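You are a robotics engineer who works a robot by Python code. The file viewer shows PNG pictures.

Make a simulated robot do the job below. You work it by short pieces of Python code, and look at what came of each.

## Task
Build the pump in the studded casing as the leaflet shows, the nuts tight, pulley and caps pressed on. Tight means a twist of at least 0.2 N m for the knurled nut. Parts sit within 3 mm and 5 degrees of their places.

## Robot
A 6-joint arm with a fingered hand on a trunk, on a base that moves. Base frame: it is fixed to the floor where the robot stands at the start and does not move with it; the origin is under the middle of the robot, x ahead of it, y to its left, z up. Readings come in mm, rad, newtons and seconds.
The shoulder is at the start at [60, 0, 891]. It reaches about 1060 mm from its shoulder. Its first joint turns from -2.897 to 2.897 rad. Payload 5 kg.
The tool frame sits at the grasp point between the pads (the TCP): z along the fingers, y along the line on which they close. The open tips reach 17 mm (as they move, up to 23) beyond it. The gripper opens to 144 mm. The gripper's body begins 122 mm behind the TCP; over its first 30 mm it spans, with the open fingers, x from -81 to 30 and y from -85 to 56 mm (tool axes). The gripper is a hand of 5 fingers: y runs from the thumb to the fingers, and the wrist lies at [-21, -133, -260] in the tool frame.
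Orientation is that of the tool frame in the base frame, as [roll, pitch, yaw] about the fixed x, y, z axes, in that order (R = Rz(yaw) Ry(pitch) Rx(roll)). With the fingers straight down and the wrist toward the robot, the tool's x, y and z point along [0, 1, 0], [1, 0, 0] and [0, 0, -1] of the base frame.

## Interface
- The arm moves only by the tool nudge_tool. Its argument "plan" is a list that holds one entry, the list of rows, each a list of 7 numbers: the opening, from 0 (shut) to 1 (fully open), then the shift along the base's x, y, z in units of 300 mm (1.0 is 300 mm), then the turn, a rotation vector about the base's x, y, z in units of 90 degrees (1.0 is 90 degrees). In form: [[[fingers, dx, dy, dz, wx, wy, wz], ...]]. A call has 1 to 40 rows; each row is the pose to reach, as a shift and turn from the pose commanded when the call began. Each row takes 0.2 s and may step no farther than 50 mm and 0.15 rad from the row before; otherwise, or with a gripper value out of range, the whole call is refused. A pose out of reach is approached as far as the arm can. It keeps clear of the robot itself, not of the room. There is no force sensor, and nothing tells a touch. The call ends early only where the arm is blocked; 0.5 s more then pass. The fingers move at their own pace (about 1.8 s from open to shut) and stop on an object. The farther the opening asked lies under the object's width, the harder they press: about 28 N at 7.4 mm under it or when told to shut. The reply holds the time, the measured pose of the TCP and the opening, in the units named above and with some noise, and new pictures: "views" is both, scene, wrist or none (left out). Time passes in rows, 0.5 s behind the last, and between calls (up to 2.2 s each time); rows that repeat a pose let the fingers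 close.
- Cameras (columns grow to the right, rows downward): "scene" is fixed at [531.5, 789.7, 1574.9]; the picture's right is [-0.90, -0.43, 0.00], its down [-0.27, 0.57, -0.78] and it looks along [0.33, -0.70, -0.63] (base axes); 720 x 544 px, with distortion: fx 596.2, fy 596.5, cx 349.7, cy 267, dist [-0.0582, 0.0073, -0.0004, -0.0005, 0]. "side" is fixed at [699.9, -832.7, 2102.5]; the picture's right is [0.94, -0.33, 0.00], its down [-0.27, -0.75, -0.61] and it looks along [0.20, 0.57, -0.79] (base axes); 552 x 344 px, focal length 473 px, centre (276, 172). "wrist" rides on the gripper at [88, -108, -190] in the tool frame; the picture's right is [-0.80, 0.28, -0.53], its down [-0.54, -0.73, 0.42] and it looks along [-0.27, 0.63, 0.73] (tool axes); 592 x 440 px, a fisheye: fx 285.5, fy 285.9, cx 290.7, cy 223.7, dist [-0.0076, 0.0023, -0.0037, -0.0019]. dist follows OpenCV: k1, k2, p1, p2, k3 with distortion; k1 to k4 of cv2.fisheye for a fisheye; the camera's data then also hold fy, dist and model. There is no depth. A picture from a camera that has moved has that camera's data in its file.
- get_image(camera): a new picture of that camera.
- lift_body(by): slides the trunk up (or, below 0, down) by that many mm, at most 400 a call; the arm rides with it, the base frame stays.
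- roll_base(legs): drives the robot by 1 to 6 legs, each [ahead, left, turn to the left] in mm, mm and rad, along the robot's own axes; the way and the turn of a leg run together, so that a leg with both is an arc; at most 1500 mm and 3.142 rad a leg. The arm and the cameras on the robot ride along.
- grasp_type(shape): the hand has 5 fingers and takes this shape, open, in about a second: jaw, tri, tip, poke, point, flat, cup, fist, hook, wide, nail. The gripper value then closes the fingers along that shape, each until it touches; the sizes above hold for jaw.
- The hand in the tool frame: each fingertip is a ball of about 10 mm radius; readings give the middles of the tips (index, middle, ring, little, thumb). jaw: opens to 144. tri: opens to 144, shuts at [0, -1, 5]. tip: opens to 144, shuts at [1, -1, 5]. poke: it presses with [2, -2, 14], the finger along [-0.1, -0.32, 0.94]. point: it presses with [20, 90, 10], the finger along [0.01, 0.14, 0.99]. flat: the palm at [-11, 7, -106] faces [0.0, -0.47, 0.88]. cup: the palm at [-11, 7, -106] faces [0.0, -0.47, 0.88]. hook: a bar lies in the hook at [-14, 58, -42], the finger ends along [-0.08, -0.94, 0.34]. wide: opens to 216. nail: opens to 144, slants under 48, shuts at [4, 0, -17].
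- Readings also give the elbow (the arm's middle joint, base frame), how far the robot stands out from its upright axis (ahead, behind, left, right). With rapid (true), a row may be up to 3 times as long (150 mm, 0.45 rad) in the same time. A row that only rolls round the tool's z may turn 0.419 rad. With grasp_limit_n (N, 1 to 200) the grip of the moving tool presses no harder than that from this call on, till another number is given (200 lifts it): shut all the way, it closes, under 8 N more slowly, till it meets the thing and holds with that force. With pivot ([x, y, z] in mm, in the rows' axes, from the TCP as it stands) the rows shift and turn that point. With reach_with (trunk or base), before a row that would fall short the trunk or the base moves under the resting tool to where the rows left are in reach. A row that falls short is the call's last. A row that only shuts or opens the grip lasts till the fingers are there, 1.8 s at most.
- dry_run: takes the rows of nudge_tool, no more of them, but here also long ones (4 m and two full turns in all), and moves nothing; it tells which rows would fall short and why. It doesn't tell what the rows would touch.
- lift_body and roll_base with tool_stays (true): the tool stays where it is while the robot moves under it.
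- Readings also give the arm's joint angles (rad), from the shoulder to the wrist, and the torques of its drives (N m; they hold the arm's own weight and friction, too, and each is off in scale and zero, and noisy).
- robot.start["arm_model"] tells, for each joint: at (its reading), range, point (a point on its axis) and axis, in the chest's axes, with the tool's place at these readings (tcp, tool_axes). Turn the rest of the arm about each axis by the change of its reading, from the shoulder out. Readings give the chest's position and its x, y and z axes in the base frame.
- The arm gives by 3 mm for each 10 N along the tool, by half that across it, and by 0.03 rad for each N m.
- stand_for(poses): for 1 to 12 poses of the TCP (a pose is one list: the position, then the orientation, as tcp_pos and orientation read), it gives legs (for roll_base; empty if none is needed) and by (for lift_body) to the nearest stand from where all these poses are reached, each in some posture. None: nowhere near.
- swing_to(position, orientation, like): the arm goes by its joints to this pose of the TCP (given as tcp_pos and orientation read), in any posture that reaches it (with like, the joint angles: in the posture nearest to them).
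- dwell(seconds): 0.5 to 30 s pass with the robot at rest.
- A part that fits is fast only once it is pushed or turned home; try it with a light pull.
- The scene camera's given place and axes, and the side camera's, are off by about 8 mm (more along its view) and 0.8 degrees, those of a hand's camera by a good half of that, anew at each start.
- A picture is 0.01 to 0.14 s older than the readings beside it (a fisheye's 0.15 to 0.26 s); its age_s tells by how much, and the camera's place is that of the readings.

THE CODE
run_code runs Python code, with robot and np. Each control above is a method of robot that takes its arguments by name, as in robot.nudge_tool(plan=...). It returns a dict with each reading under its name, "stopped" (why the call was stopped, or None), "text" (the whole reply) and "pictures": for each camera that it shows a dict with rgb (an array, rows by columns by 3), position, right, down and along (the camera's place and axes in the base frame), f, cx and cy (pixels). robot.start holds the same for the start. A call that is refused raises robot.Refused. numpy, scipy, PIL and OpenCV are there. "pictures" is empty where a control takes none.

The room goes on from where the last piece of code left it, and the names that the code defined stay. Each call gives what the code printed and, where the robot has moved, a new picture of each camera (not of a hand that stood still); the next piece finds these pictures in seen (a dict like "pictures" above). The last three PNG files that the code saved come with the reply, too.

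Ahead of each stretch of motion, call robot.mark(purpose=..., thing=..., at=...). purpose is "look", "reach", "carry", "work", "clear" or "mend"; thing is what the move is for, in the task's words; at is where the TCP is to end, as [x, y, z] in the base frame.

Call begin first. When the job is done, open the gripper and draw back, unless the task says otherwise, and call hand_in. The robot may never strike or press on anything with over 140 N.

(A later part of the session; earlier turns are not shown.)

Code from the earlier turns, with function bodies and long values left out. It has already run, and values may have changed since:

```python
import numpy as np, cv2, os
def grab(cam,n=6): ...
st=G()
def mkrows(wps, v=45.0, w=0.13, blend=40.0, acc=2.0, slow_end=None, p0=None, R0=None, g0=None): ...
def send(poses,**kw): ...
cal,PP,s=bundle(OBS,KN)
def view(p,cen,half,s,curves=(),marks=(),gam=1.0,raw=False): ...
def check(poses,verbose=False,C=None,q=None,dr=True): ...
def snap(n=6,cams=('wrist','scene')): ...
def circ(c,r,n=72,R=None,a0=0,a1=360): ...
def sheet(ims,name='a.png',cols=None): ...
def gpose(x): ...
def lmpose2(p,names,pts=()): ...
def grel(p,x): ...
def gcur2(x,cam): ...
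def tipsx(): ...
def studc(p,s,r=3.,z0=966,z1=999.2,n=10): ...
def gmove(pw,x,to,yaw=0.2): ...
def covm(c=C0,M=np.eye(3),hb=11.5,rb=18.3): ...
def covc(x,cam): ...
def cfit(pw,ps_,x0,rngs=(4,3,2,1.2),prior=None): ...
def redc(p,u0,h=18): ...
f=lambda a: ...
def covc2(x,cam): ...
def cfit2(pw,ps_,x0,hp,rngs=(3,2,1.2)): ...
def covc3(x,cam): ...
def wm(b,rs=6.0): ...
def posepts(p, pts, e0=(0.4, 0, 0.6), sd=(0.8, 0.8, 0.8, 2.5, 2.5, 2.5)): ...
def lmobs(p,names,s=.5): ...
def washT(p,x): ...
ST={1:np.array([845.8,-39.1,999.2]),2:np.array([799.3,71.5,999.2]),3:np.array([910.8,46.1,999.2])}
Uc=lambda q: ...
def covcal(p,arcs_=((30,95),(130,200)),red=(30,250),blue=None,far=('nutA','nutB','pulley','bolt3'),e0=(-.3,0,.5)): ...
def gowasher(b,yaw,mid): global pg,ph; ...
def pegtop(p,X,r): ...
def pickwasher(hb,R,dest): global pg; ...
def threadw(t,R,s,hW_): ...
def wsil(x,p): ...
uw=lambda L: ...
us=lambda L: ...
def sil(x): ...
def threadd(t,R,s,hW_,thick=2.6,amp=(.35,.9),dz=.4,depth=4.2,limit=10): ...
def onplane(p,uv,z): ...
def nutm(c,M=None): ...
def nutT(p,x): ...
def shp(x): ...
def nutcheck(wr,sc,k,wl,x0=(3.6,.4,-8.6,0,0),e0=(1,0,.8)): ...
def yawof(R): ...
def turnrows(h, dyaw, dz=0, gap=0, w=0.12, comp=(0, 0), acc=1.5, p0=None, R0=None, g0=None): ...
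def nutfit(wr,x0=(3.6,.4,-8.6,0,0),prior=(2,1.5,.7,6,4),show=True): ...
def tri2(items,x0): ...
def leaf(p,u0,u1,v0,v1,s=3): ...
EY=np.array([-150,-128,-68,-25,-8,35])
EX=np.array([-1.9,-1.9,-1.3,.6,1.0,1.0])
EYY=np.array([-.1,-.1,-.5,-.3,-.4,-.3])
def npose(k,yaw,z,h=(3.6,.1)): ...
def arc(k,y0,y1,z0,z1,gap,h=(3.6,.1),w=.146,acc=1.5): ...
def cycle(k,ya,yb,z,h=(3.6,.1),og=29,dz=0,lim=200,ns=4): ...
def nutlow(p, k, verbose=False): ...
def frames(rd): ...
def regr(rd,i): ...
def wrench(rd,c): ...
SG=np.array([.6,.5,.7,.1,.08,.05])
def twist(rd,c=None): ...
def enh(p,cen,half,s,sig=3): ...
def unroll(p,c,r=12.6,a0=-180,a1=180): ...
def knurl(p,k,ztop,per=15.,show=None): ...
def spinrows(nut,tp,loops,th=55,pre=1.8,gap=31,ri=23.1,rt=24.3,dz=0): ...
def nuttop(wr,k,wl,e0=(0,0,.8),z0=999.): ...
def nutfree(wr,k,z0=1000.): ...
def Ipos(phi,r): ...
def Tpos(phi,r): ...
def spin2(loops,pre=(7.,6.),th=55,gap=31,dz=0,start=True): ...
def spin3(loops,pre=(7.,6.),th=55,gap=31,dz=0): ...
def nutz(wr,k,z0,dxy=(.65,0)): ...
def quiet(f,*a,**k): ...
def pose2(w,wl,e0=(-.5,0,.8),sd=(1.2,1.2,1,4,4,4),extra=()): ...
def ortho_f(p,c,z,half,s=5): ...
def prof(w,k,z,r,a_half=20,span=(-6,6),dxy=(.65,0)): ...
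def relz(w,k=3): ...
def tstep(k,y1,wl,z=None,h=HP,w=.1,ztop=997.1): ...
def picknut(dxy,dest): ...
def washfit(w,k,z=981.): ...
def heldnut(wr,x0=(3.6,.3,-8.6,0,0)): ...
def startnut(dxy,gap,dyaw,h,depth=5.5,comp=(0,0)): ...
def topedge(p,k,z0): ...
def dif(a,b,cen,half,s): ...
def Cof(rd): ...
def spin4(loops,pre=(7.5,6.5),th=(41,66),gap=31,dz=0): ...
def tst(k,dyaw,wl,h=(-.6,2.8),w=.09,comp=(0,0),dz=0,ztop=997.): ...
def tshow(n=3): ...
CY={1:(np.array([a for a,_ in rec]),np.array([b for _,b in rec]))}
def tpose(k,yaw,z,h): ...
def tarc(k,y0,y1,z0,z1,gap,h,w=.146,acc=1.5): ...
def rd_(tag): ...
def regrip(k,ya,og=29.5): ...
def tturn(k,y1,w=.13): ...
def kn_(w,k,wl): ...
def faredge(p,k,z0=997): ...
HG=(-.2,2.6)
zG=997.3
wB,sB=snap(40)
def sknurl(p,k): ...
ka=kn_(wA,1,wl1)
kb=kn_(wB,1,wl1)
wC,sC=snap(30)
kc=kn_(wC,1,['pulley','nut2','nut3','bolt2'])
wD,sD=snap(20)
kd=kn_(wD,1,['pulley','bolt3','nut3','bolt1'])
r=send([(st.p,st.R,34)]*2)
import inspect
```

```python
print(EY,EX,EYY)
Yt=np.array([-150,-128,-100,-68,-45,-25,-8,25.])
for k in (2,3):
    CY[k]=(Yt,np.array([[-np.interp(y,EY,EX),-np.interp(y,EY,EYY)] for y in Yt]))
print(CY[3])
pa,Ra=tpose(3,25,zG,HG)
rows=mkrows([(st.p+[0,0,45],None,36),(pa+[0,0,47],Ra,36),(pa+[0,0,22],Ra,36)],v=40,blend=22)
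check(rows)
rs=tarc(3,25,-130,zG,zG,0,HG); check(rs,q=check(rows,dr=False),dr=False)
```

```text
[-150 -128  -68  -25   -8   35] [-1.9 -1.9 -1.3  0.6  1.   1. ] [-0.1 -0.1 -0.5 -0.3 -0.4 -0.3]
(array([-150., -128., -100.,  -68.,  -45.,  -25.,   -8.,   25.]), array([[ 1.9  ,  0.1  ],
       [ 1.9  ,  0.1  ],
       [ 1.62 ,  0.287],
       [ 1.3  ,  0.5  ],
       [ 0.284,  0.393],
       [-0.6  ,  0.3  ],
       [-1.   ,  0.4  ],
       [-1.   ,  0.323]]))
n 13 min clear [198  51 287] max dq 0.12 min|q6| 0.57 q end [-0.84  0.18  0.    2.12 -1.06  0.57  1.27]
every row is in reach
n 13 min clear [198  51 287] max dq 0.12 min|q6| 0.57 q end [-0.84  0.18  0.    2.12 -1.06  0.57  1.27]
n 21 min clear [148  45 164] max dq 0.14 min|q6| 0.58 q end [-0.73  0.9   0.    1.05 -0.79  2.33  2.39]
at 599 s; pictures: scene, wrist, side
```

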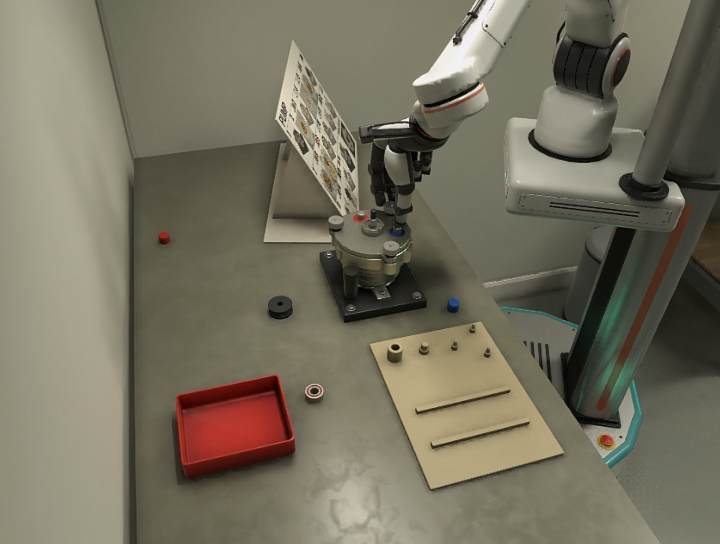

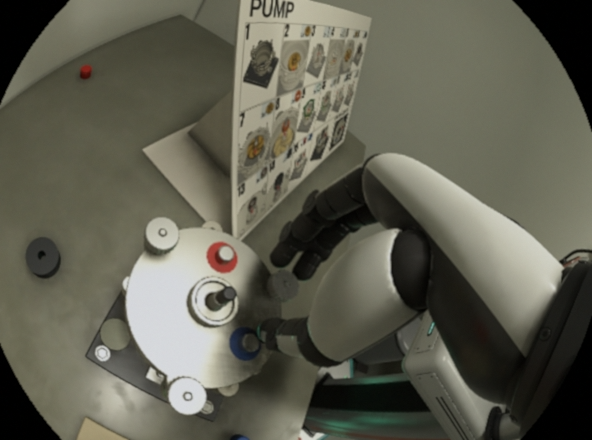

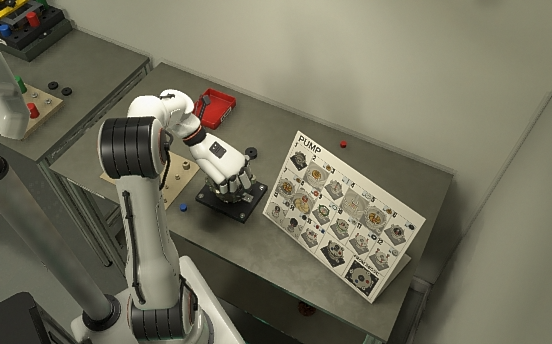

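```python
pa,Ra=tpose(3,25,zG,(HG[0],1.2))
robot.mark(purpose="reach",thing="knurled nut",at=[float(v) for v in pa])
rows=mkrows([(st.p+[0,0,45],None,36),(pa+[0,0,47],Ra,32),(pa+[0,0,20],Ra,32)],v=40,blend=22)
r=send(rows+rows[-1:])
wr163,sc163=snap(8)
t,R=pose2(wr163,['pulley','bear','blue','bolt1','bolt2','bolt3','bolt4'])
print('true',t.round(1),'cmd',st.p.round(1),'stud in tool',(R.T@(ST[3]-t)).round(1),tipsx())
print(PP)
```

```text
t 602.2 tcp [909.2, 45.5, 1017.5] yaw 25.0 gap 32.5 q [-0.84  0.18  2.12 -1.06  0.57  1.27] tq [ -1.  -15.3 -18.8  -1.   -0.4   0.1] chest 1179.6 tips [12.4, 27.0, 5.1] [-12.7, 25.5, 5.6] [-0.3, -27.3, 4.3]
  rows 14 err [ 0.6 -0.6  0.2] [-0.006  0.001  0.001]
  cam-tcp err [-0.77 -1.09  0.41] [-0.005  0.001  0.001]
dp [ 1.7   0.49  0.2   4.44 -0.55 -0.93] res [[0.2, -0.2], [0.2, -0.1], [0.4, 0.5], [-1.9, -2.2], [0.1, -0.0], [0.2, -0.0], [-5.5, 1.6]] true-cmd [ 0.92 -0.6   0.61]
true [ 909.6   45.5 1017.9] cmd [ 908.6   46.1 1017.3] stud in tool [ 0.   1.4 18.7] [[ 13.   26.3   5.3]
 [-13.4  26.2   4.3]
 [ -0.6 -27.4   3.3]]
{'bear': array([820.915, 297.357, 872.254]), 'blue': array([695.001,  22.423, 875.766]), 'boardc1': array([789.17 , 168.638, 866.027]), 'boardc2': array([640.677,  36.446, 865.981]), 'boardc3': array([610.405, 369.222, 866.014]), 'bolt1': array([947.125,   5.745, 881.074]), 'bolt2': array([757.12 ,  39.769, 881.024]), 'bush': array([1199.026,    1.04 ,  878.109]), 'diff': array([1367.023, -174.544,  876.17 ]), 'imp1': array([713.436, 368.325, 879.547]), 'imp2': array([1047.052,  274.622,  879.532]), 'leafBL': array([921.167, -79.682, 868.687]), 'leafTL': array([1055.967,  -11.132, 1126.689]), 'leafTR': array([1242.311, -387.726, 1126.654]), 'nutA': array([903.856, 252.847, 875.349]), 'nutB': array([1018.701,   74.441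,  875.364]), 'orange': array([770.643, -91.739, 871.814]), 'pulley': array([961.295, 161.035, 877.548]), 'red': array([1272.708,   91.229,  875.712]), 'shafttop': array([ 741.469,  178.348, 1005.557]), 'stud1': array([845.962, -39.108, 999.198]), 'stud2': array([799.277,  71.507, 999.208]), 'stud3': array([909.947,  46.181, 999.124]), 'wwash': array([703.957, 145.073, 881.934]), 'covB': array([1178.969,  108.935,  869.302]), 'covBp': array([1178.663,  108.702,  878.687]), 'covC': array([1160.543,  146.943,  882.56 ]), 'covH1': array([1223.07 ,  145.393,  869.294]), 'covH2': array([1116.897,   89.669,  869.299]), 'covH3': array([1132.307,  203.524,  869.277]), 'covR': array([1183.138,  182.337,  869.261]), 'covRp': array([1183.001,  182.278,  878.708]), 'nutC': array([1280.293, -118.308,  875.362]), 'bolt3': array([847.048, 119.603, 881.103]), 'bolt4': array([857.784, -74.186, 881.088]), 'bw1': array([661.721, 116.971, 875.529]), 'bw2': array([646.516,  66.031, 875.505]), 'bw3': array([609.106, 107.984, 875.503]), 'post': array([855.777, 100.401, 945.832]), 'washer': array([703.793, 145.1  , 877.945]), 'hole': array([852.479,  23.161, 888.711]), 'cone': array([852.344,  23.127, 892.041]), 'bw1fit': array([661.688, 117.104, 877.932,   9.013, 874.684]), 'bw2fit': array([646.569,  66.156, 877.592,   9.103, 874.92 ]), 'bw3fit': array([609.374, 108.211, 878.766,   8.552, 871.743]), 'bluetop': array([695.  ,  22.42, 875.8 ]), 'holder': array([741.45, 178.3 , 887.  ]), 'tiptop': array([ 852.5,   23. , 1019.5]), 'hub2': array([852.5,  23. , 955.5]), 'wpeg': array([703.7 , 145.05, 883.  ]), 'nut3': array([911.4,  46.1, 997. ]), 'nut2': array([799.2,  71.3, 997. ]), 'nut1': array([845.8, -39.1, 997. ])}
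at 602 s; pictures: scene, wrist, side
```

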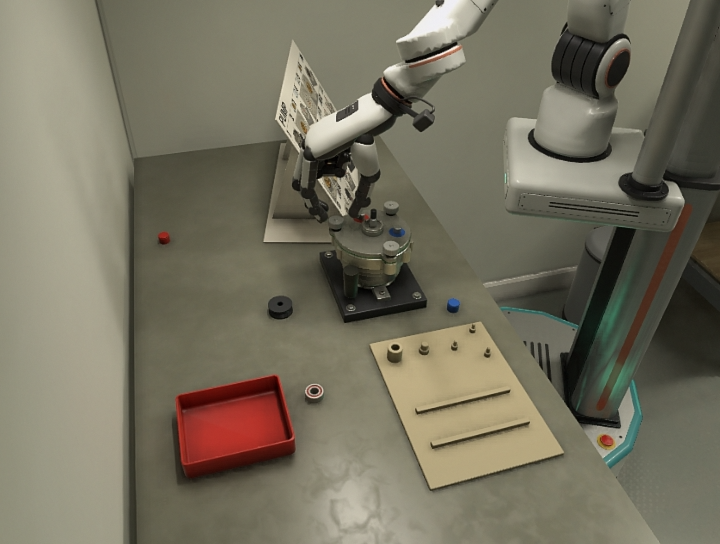

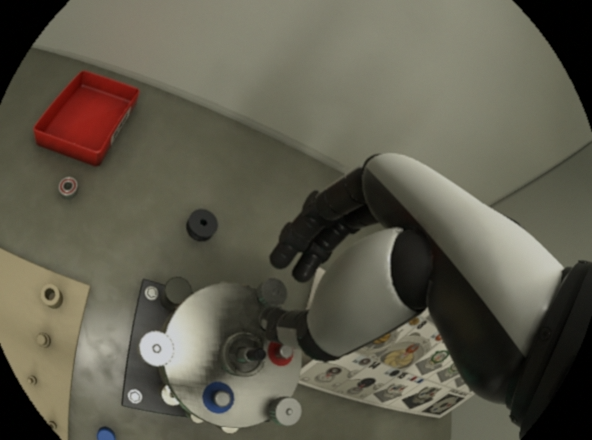

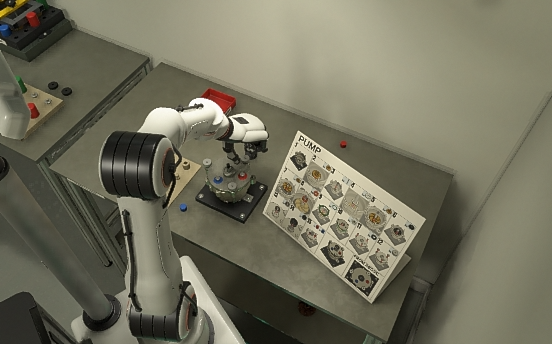

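```python
CY[3]=(Yt,CY[3][1]+[.4,0])
p1,R1=tpose(3,25,zG,(HG[0],1.8)); pa,Ra=tpose(3,25,zG,HG)
r=send([(p1+[0,0,13],Ra,31),(p1+[0,0,4],Ra,30),(p1,Ra,29.5)]+[(pa,Ra,0)]*5,grasp_limit_n=200); rd_('gripped'); print(tipsx())
robot.mark(purpose="work",thing="knurled nut",at=[float(v) for v in tpose(3,-130,zG,HG)[0]])
def nutwatch(k):
    s_=grab('scene',8); return nutlow(s_,k)
print(nutwatch(3))
r=tturn(3,-25); print(tipsx(),nutwatch(3))
```

```text
t 605.6 tcp [907.2, 46.8, 996.1] yaw 24.9 gap 16.5 q [-0.85  0.22  2.13 -1.14  0.54  1.38] tq [ -1.3 -16.  -17.9  -0.8  -0.3  -0.1] chest 1180.4 tips [13.1, 17.8, 6.4] [-12.7, 19.8, 5.3] [0.1, -17.3, 4.1]
  rows 8 err [-0.6  1.3 -1.2] [-0.003  0.001 -0.002]
    gripped yaw 25 F [-0.5 -3.3 -2. ] Mz 0.08 tips x [12.9, -13.4, -0.6] yawerr -0.0021
[[ 12.9  18.4   5.3]
 [-13.4  20.5   4.3]
 [ -0.6 -16.5   3.3]]
(np.float64(986.05), np.float64(981.43))
t 607.5 tcp [909.6, 49.6, 997.2] yaw -24.7 gap 16.0 q [-0.97  0.44  1.8  -1.1   1.29  1.72] tq [ -0.9 -18.9 -15.6  -1.1   0.8  -0. ] chest 1180.9 tips [13.6, 17.2, 6.0] [-13.0, 21.2, 5.7] [-2.9, -17.8, 4.3]
  rows 8 err [ 1.3  1.9 -0.1] [0.003 0.    0.004]
    turned yaw -25 F [-3.3 -2.1 -2.2] Mz -0.15 tips x [13.1, -13.0, -1.7] yawerr 0.0045
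[[ 13.1  17.8   5.3]
 [-13.   21.1   4.3]
 [ -1.7 -16.1   3.3]] (np.float64(985.01), np.float64(981.03))
at 607 s; pictures: scene, wrist, side
```

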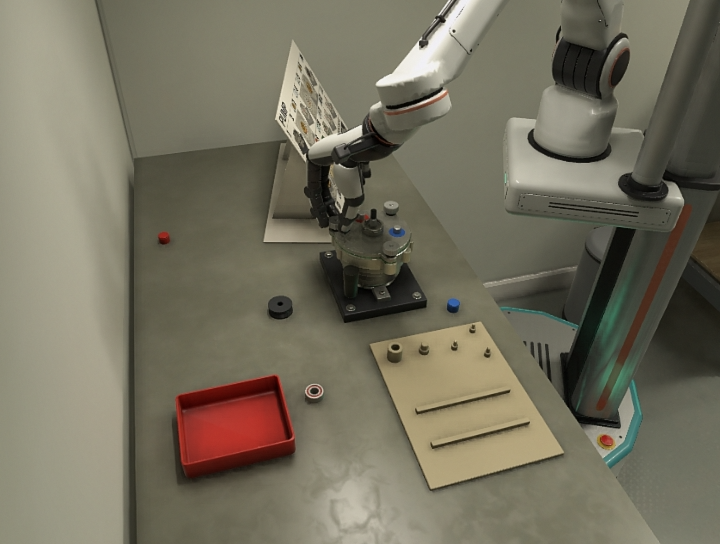

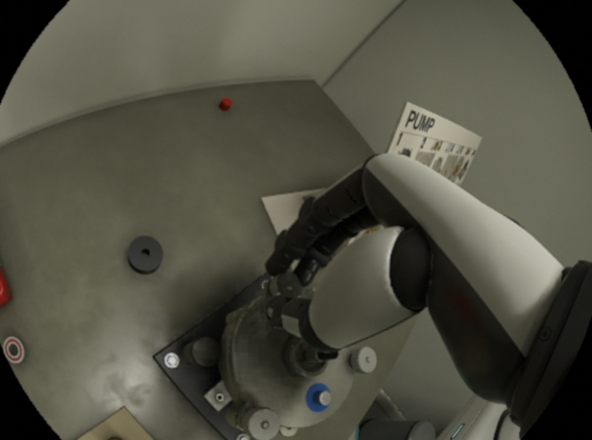

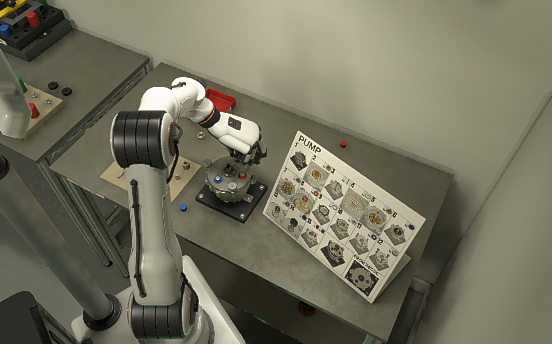

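```python
print(nutwatch(3))
CY[3]=(Yt,CY[3][1]+np.array([[0,.6]]*6+[[0,.4],[0,.2]]))
r=tturn(3,-80); print(tipsx(),nutwatch(3))
```

```text
(np.float64(985.01), np.float64(981.01))
t 609.5 tcp [912.9, 50.0, 996.7] yaw -79.6 gap 16.2 q [-0.89  0.75  1.3  -1.02  2.01  1.95] tq [ -2.7 -22.7 -16.1  -0.2   1.4  -0. ] chest 1180.9 tips [14.5, 15.8, 5.5] [-13.0, 21.2, 5.7] [-1.7, -17.5, 3.5]
  rows 9 err [ 0.5  0.3 -0.6] [-0.003 -0.005  0.006]
    turned yaw -80 F [-4.4 -1.  -2.6] Mz -0.14 tips x [14.0, -12.2, -1.5] yawerr 0.0065
[[ 14.   16.4   4.3]
 [-12.2  20.9   4.3]
 [ -1.5 -16.8   2.3]] (np.float64(982.74), np.float64(972.91))
at 609 s; pictures: scene, wrist, side
```

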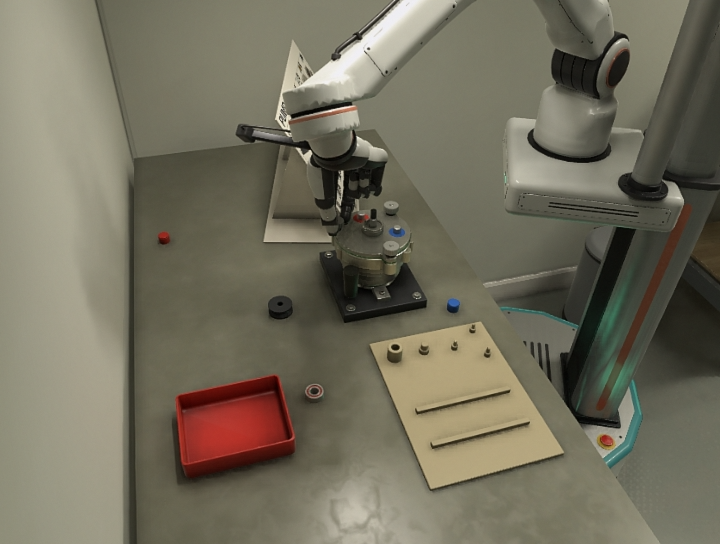

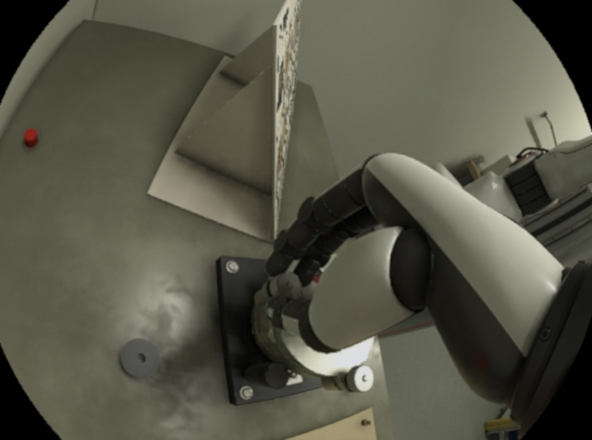

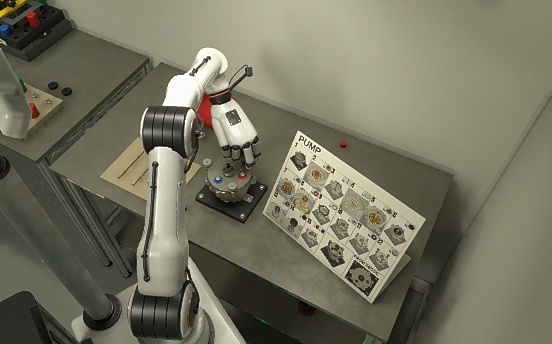

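```python
r=tturn(3,-128); print(tipsx())
w_,s_=snap(8)
sheet([view(w_,np.r_[ST[3][:2],997],45,8,gam=.7),view(s_,np.r_[ST[3][:2],997],45,8,gam=.7)])
```

```text
t 611.5 tcp [920.0, 43.9, 996.0] yaw -127.6 gap 14.8 q [-0.73  0.9   1.05 -0.82  2.34  2.35] tq [-11.7 -24.6 -19.9   4.5   2.4  -0.5] chest 1179.0 tips [12.2, 10.3, 3.8] [-12.4, 22.3, 6.3] [9.6, -11.7, 2.8]
  rows 8 err [ 5.1 -4.8 -1.3] [-0.008 -0.001  0.006]
    turned yaw -128 F [-17.4  -6.7  -1. ] Mz -0.2 tips x [12.9, -12.0, 9.9] yawerr 0.0062
[[ 12.9   9.8   3.3]
 [-12.   21.7   5.3]
 [  9.9 -11.9   1.3]]
  cam-tcp err [ 5.06 -2.8   0.81] [-0.008  0.     0.01 ]
at 611 s; pictures: scene, wrist, side, a.png
```

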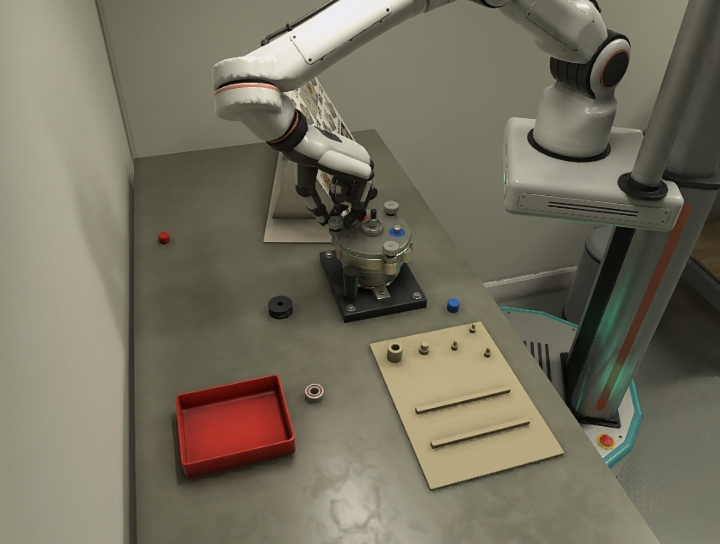

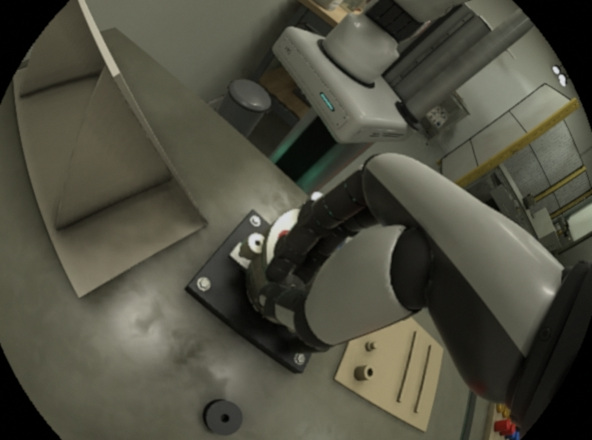

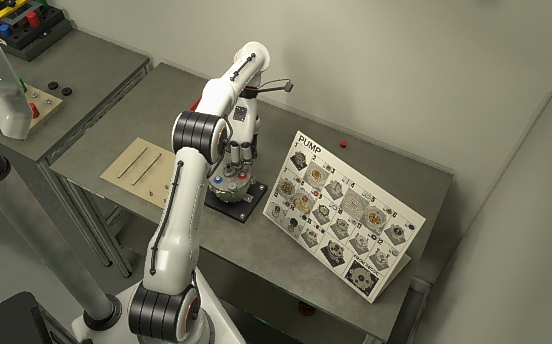

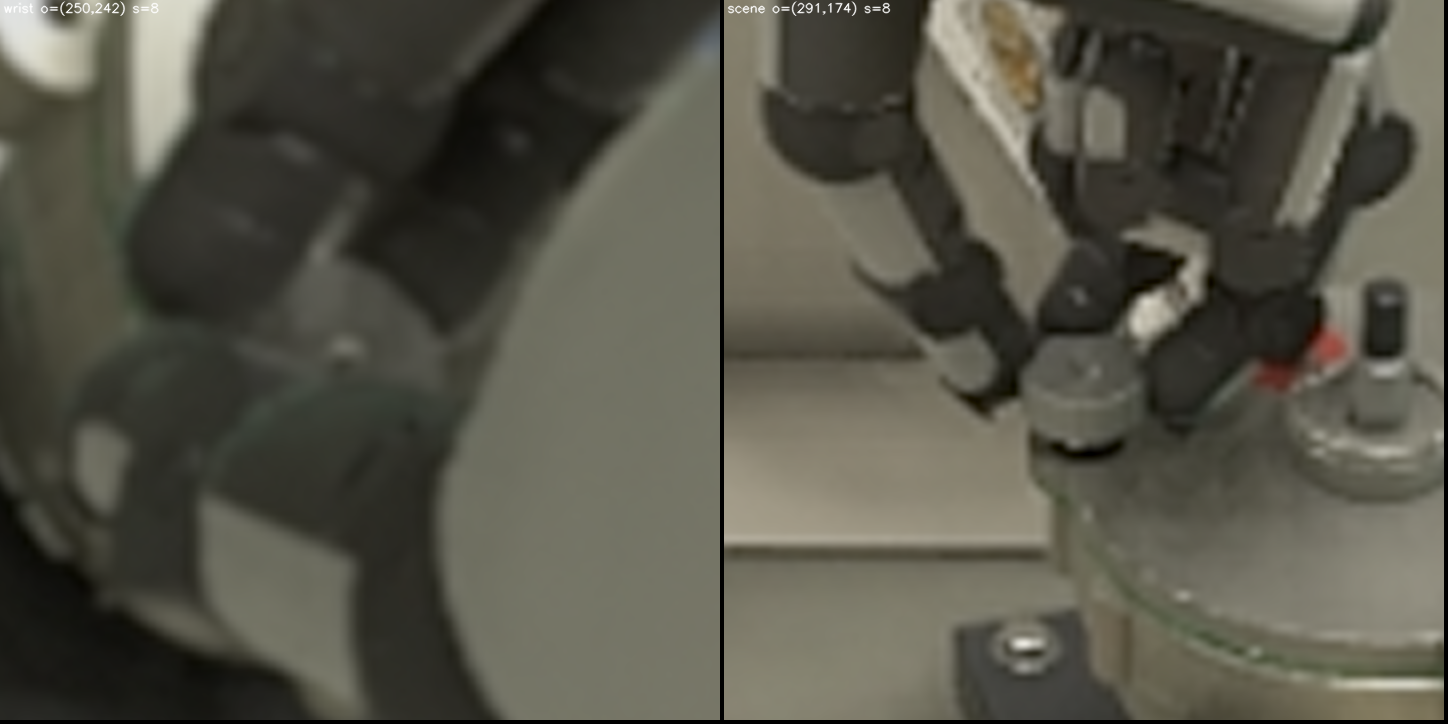

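```python
robot.mark(purpose="work",thing="knurled nut",at=[float(v) for v in tpose(3,-60,zG,HG)[0]])
HG=(1.2,2.4)
y0=yawof(st.R); p0,R0=st.p.copy(),st.R.copy()
back=tarc(3,y0,22,p0[2],zG,30,(HG[0]-.6,HG[1]-.6))
r=send([(p0,R0,30)]*2+back); rd_('open')
w_,s_=snap(12); t,R=pose2(w_,['pulley','bear','blue','bolt1','bolt2','bolt3','nut1','nut2'])
print('nut in tool',(R.T@(PP['nut3']-t)).round(1),nutlow(s_,3),nutlow(s_,1),nutlow(s_,2))
sheet([view(w_,np.r_[ST[3][:2],997],45,8,curves=[circ(PP['nut3'],12.75,40)],gam=.7),view(s_,np.r_[ST[3][:2],997],45,8,gam=.7)])
```

```text
t 617.2 tcp [909.4, 45.0, 999.2] yaw 22.0 gap 29.5 q [-0.86  0.22  2.12 -1.16  0.59  1.42] tq [ -0.5 -15.4 -17.7  -1.   -0.2   0.1] chest 1180.5 tips [12.1, 24.4, 6.6] [-12.0, 25.3, 5.1] [-0.4, -25.7, 4.3]
  rows 22 err [ 0.6 -0.4  1.9] [-0.001 -0.004 -0.001]
    open yaw 22 F [0.2 0.2 0.5] Mz -0.08 tips x [11.9, -12.8, 0.2] yawerr -0.0008
  cam-tcp err [0.4  0.64 0.69] [-0.004 -0.005  0.002]
dp [ 0.81 -0.81 -1.03  0.9  -0.37  1.26] res [[-0.1, -0.1], [-0.0, 0.2], [-8.7, -28.4], [0.2, 0.0], [0.0, 0.1], [-0.0, 0.2], [0.1, -0.4], [0.2, 0.3]] true-cmd [ 1.21 -0.16 -0.34]
nut in tool [ 0.2  1.6 -0. ] (np.float64(985.73), np.float64(981.32)) (np.float64(985.73), np.float64(981.67)) (np.float64(985.98), np.float64(982.1))
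at 617 s; pictures: scene, wrist, side, a.png
```

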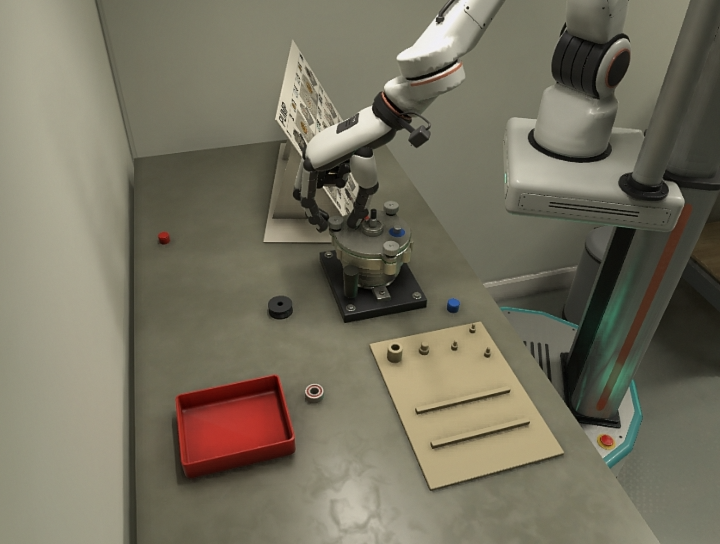

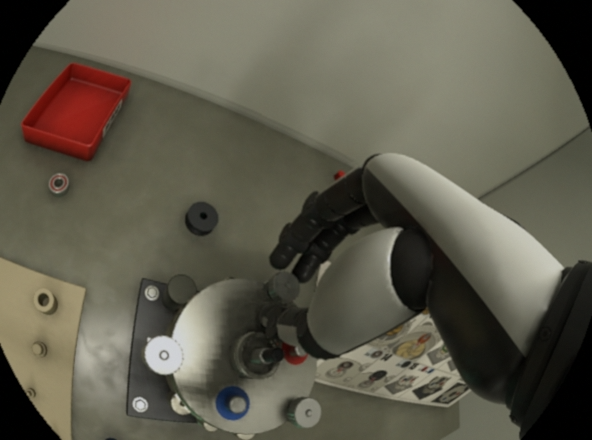

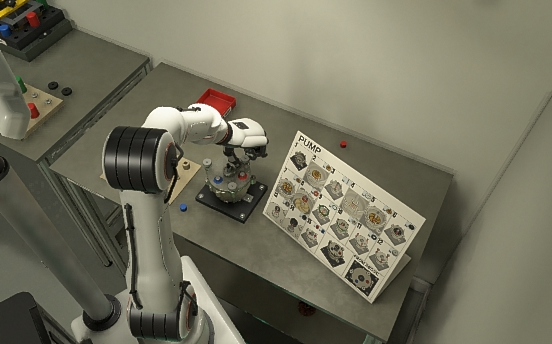

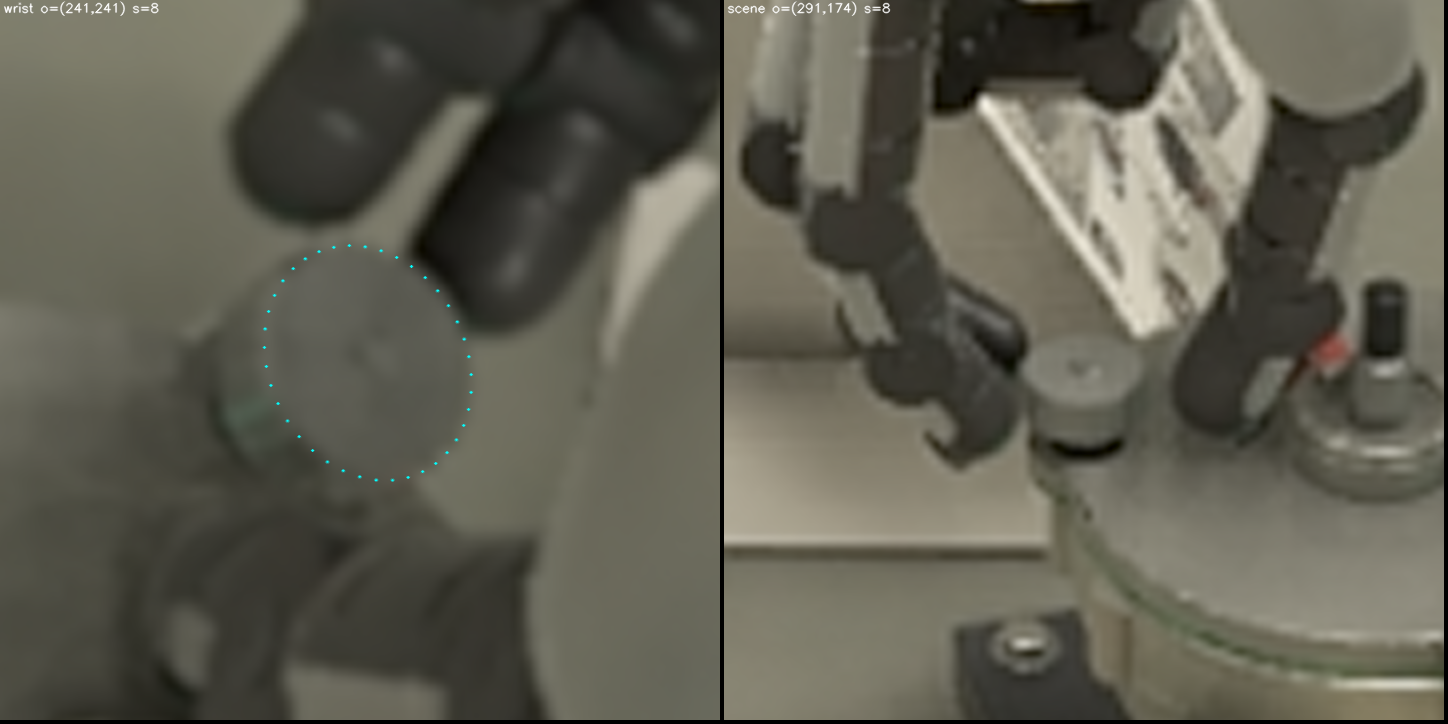

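```python
HG=(1.4,2.4)
pa,Ra=tpose(3,22,zG,HG)
r=send([(pa,Ra,0)]*5,grasp_limit_n=200); rd_('gripped'); print(tipsx())
r=tturn(3,-25); print(tipsx())
```

```text
t 618.6 tcp [909.9, 44.5, 998.9] yaw 21.7 gap 14.8 q [-0.86  0.22  2.12 -1.16  0.59  1.43] tq [ -0.1 -15.1 -17.   -1.1   0.    0. ] chest 1180.5 tips [12.3, 18.4, 6.0] [-13.1, 19.1, 4.8] [0.3, -18.3, 4.0]
  rows 5 err [1.4 0.  1.6] [-0.001 -0.009 -0.005]
    gripped yaw 22 F [-0.9  0.2  0.9] Mz -0.06 tips x [12.5, -13.5, 0.2] yawerr -0.0048
[[ 12.5  18.5   5.3]
 [-13.5  18.8   4.3]
 [  0.2 -17.7   3.3]]
t 620.7 tcp [910.9, 49.3, 997.7] yaw -24.3 gap 13.8 q [-0.97  0.44  1.8  -1.1   1.29  1.72] tq [  0.  -16.7 -13.4  -0.4   1.7  -0.1] chest 1180.5 tips [12.9, 16.5, 5.7] [-13.2, 20.8, 5.8] [-4.8, -17.4, 3.6]
  rows 8 err [3.1 2.6 0.4] [-0.001 -0.004  0.011]
    turned yaw -25 F [-6.6 -1.7  0.6] Mz -0.3 tips x [13.3, -12.8, -5.1] yawerr 0.0115
[[ 13.3  16.1   5.3]
 [-12.8  21.6   5.3]
 [ -5.1 -16.2   2.3]]
at 621 s; pictures: scene, wrist, side
```

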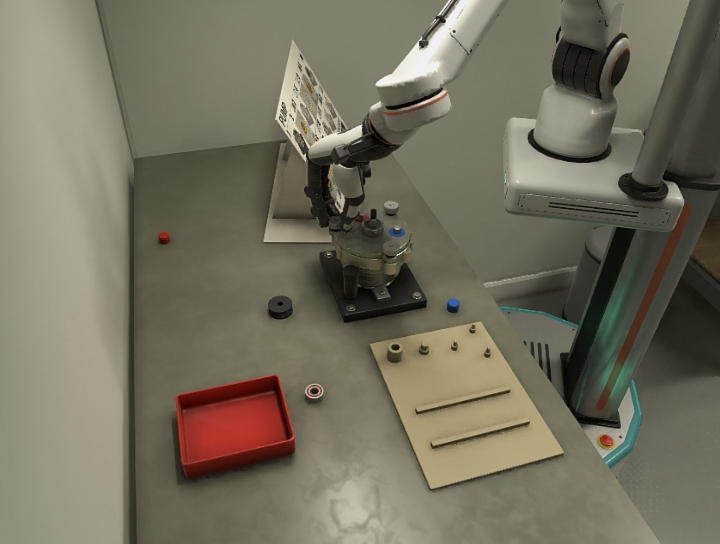

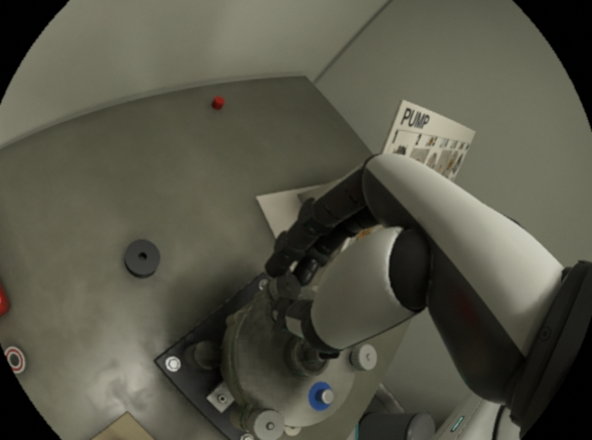

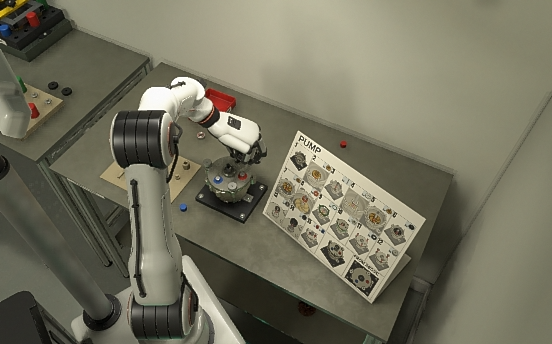

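```python
g=robot.get_image(camera='wrist'); print([k for k in g], g['text'][:300])
d=robot.dry_run(plan=[[[0,0,0,0,0,0,0]]]); print([k for k in d], d['text'][:300])
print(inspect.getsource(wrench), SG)
x,sd,res=twist(st.last,np.r_[ST[3][:2]+[.6,0],992]); print(x,sd,res)
```

```text
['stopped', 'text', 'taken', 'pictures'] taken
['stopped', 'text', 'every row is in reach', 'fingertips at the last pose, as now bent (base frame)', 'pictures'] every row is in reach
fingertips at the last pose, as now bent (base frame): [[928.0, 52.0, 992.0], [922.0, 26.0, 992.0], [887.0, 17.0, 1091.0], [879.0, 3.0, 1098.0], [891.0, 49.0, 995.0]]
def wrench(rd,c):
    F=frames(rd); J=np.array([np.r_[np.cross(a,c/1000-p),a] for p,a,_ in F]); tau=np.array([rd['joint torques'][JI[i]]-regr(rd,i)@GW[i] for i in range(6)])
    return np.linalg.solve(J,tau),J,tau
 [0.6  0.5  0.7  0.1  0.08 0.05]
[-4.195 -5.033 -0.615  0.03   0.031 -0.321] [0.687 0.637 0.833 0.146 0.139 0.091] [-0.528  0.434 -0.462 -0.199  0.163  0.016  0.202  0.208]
at 621 s; pictures: scene, wrist, side
```

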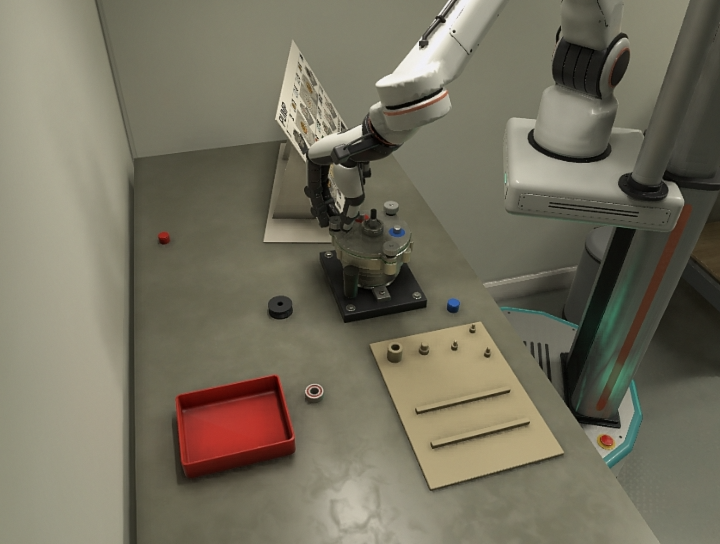

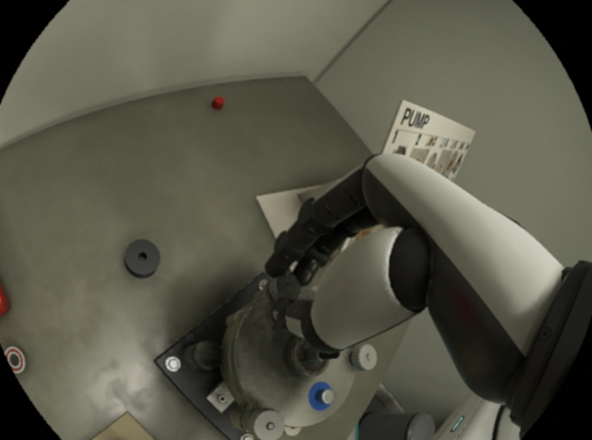

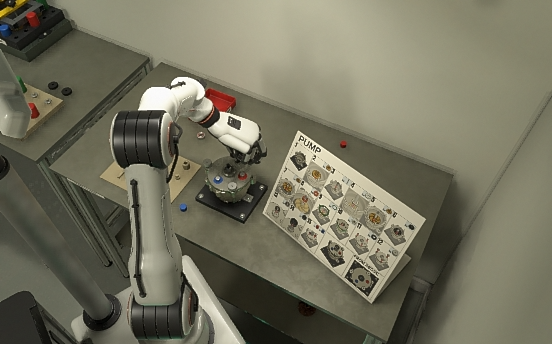

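```python
r=tturn(3,-35,w=.1); print(tipsx())
x,sd,res=twist(st.last,np.r_[ST[3][:2]+[.6,0],992]); print(x,sd)
```

```text
t 621.7 tcp [911.3, 49.3, 997.6] yaw -34.4 gap 13.7 q [-0.97  0.5   1.71 -1.09  1.44  1.75] tq [ -0.6 -17.5 -14.8  -0.5   1.    0.1] chest 1180.6 tips [12.9, 16.5, 5.7] [-13.2, 20.8, 5.8] [-3.7, -17.5, 3.4]
  rows 3 err [3.  2.  0.3] [-0.006 -0.004  0.011]
    turned yaw -35 F [-2.9 -1.8  1.8] Mz -0.37 tips x [12.5, -13.5, -3.8] yawerr 0.0111
[[ 12.5  16.6   5.3]
 [-13.5  21.3   5.3]
 [ -3.8 -17.2   2.3]]
[-3.07  -1.292 -1.804  0.027  0.025 -0.362] [0.648 0.653 0.804 0.146 0.138 0.092]
at 622 s; pictures: scene, wrist, side
```

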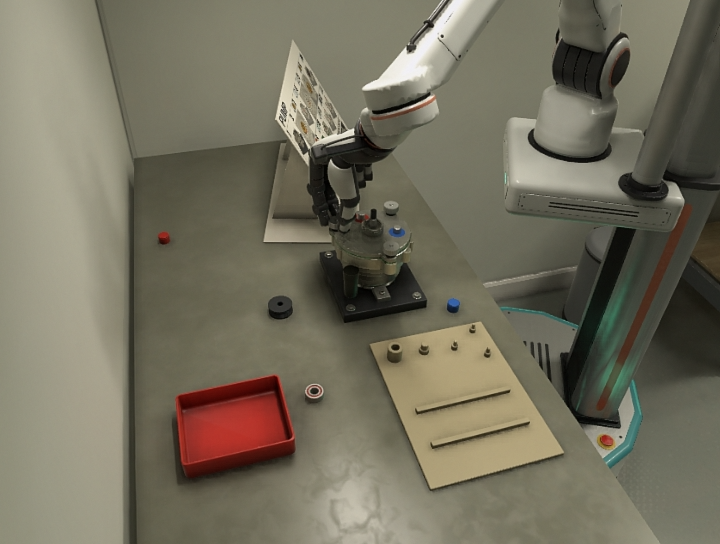

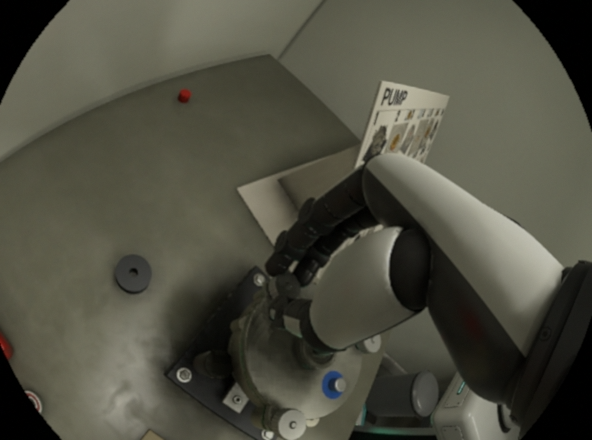

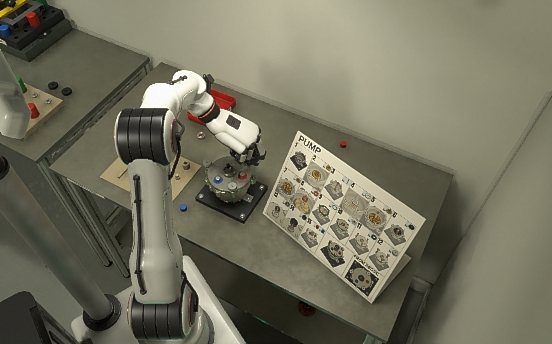

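```python
CY[2]=(Yt,np.array([[-np.interp(y,EY,EX),-np.interp(y,EY,EYY)] for y in Yt]))
pa,Ra=tpose(2,-65,zG,(.6,1.6))
robot.mark(purpose="reach",thing="knurled nut",at=[float(v) for v in pa])
p0,R0=st.p.copy(),st.R.copy()
rows=[(p0,R0,30)]*2+mkrows([(p0+[0,0,47],None,32),(pa+[0,0,47],Ra,32),(pa+[0,0,20],Ra,32)],v=40,blend=22,g0=30)
check(rows)
r=send(rows+rows[-1:])
wr164,sc164=snap(8)
t,R=pose2(wr164,['pulley','bolt1','bolt2','bolt3','nut3','red'])
print('true',t.round(1),'cmd',st.p.round(1),'stud in tool',(R.T@(PP['nut2']-t)).round(1),tipsx())
print([nutlow(sc164,k) for k in (1,2,3)])
sheet([view(wr164,PP['nut2'],45,8,curves=[circ(PP['nut2'],12.75,40)],gam=.7),view(sc164,PP['nut2'],45,8,gam=.7)])
```

```text
n 10 min clear [220  57 266] max dq 0.14 min|q6| 1.44 q end [-1.11  0.62  0.    1.46 -1.    1.96  1.96]
every row is in reach
t 625.1 tcp [801.3, 71.2, 1018.1] yaw -64.9 gap 33.7 q [-1.1   0.62  1.46 -1.    1.96  1.96] tq [ -1.6 -19.8 -16.   -1.1   0.5  -0. ] chest 1179.6 tips [13.3, 25.6, 4.5] [-12.0, 26.0, 5.1] [-0.6, -26.7, 4.0]
  rows 11 err [ 2.1 -2.   0.8] [-0.001  0.002  0.002]
  cam-tcp err [ 1.85 -0.25  1.07] [-0.    -0.001  0.004]
Traceback (most recent call last):
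  File "code314", line 9, in <module>
    t,R=pose2(wr164,['pulley','bolt1','bolt2','bolt3','nut3','red'])
        ~~~~~^^^^^^^^^^^^^^^^^^^^^^^^^^^^^^^^^^^^^^^^^^^^^^^^^^^^^^^
  File "code266", line 5, in pose2
    quiet(posepts,w,lmobs(w,wl,.4)+list(extra),e0=e0,sd=sd); quiet(posepts,w,lmobs(w,wl,.4)+list(extra),e0=e0,sd=sd); return posepts(w,lmobs(w,wl,.4)+list(extra),e0=e0,sd=sd)
                    ~~~~~^^^^^^^^^
  File "code194", line 10, in lmobs
    return [(PP[n],lmfit(p,n,rad=LMR.get(n))[0],s) for n in names]
                   ~~~~~^^^^^^^^^^^^^^^^^^^^
  File "code45", line 9, in lmfit
    c_=PP[name]; r0=rad or LMC[name][0]; a0,a1=arc or (0,360)
                           ~~~^^^^^^
KeyError: 'red'
at 625 s; pictures: scene, wrist, side
```

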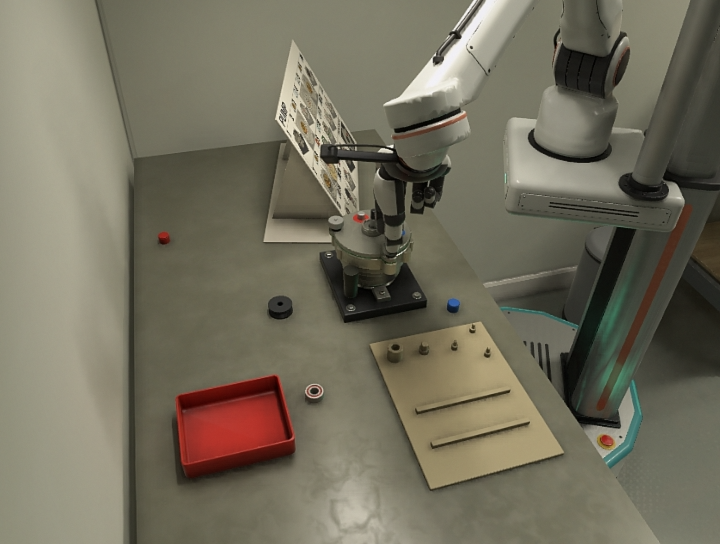

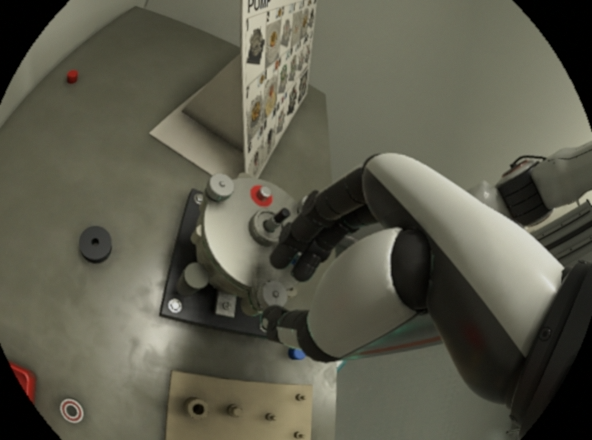

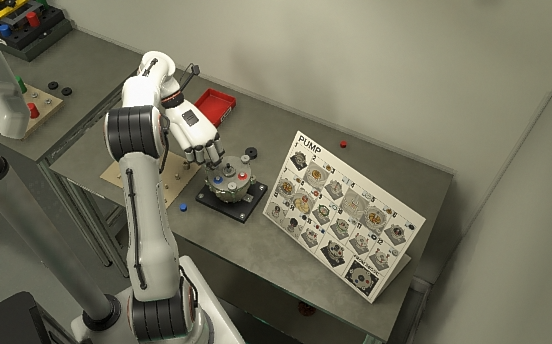

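```python
t,R=pose2(wr164,['pulley','bear','bolt1','bolt3','nut3','nut2'])
print('true',t.round(1),'cmd',st.p.round(1),'stud in tool',(R.T@(PP['nut2']-t)).round(1),tipsx())
print([nutlow(sc164,k) for k in (1,2,3)])
sheet([view(wr164,PP['nut2'],45,8,curves=[circ(PP['nut2'],12.75,40)],gam=.7),view(sc164,PP['nut2'],45,8,gam=.7)])
```

```text
dp [-1.13 -1.47 -0.88 -2.53  1.12 -2.61] res [[-0.5, 0.1], [0.4, -0.2], [1.2, 0.6], [-0.4, -0.1], [0.1, -0.1], [-0.0, -0.1]] true-cmd [ 0.71 -1.72  0.18]
true [ 800.    71.5 1017.5] cmd [ 799.2   73.2 1017.3] stud in tool [-0.7 -0.2 20.5] [[ 13.4  25.2   4.3]
 [-11.7  26.8   4.3]
 [ -1.  -26.8   3.3]]
[(np.float64(982.42), np.float64(978.92)), (np.float64(984.98), np.float64(982.15)), (np.float64(985.63), np.float64(981.24))]
at 625 s; pictures: scene, wrist, side, a.png
```

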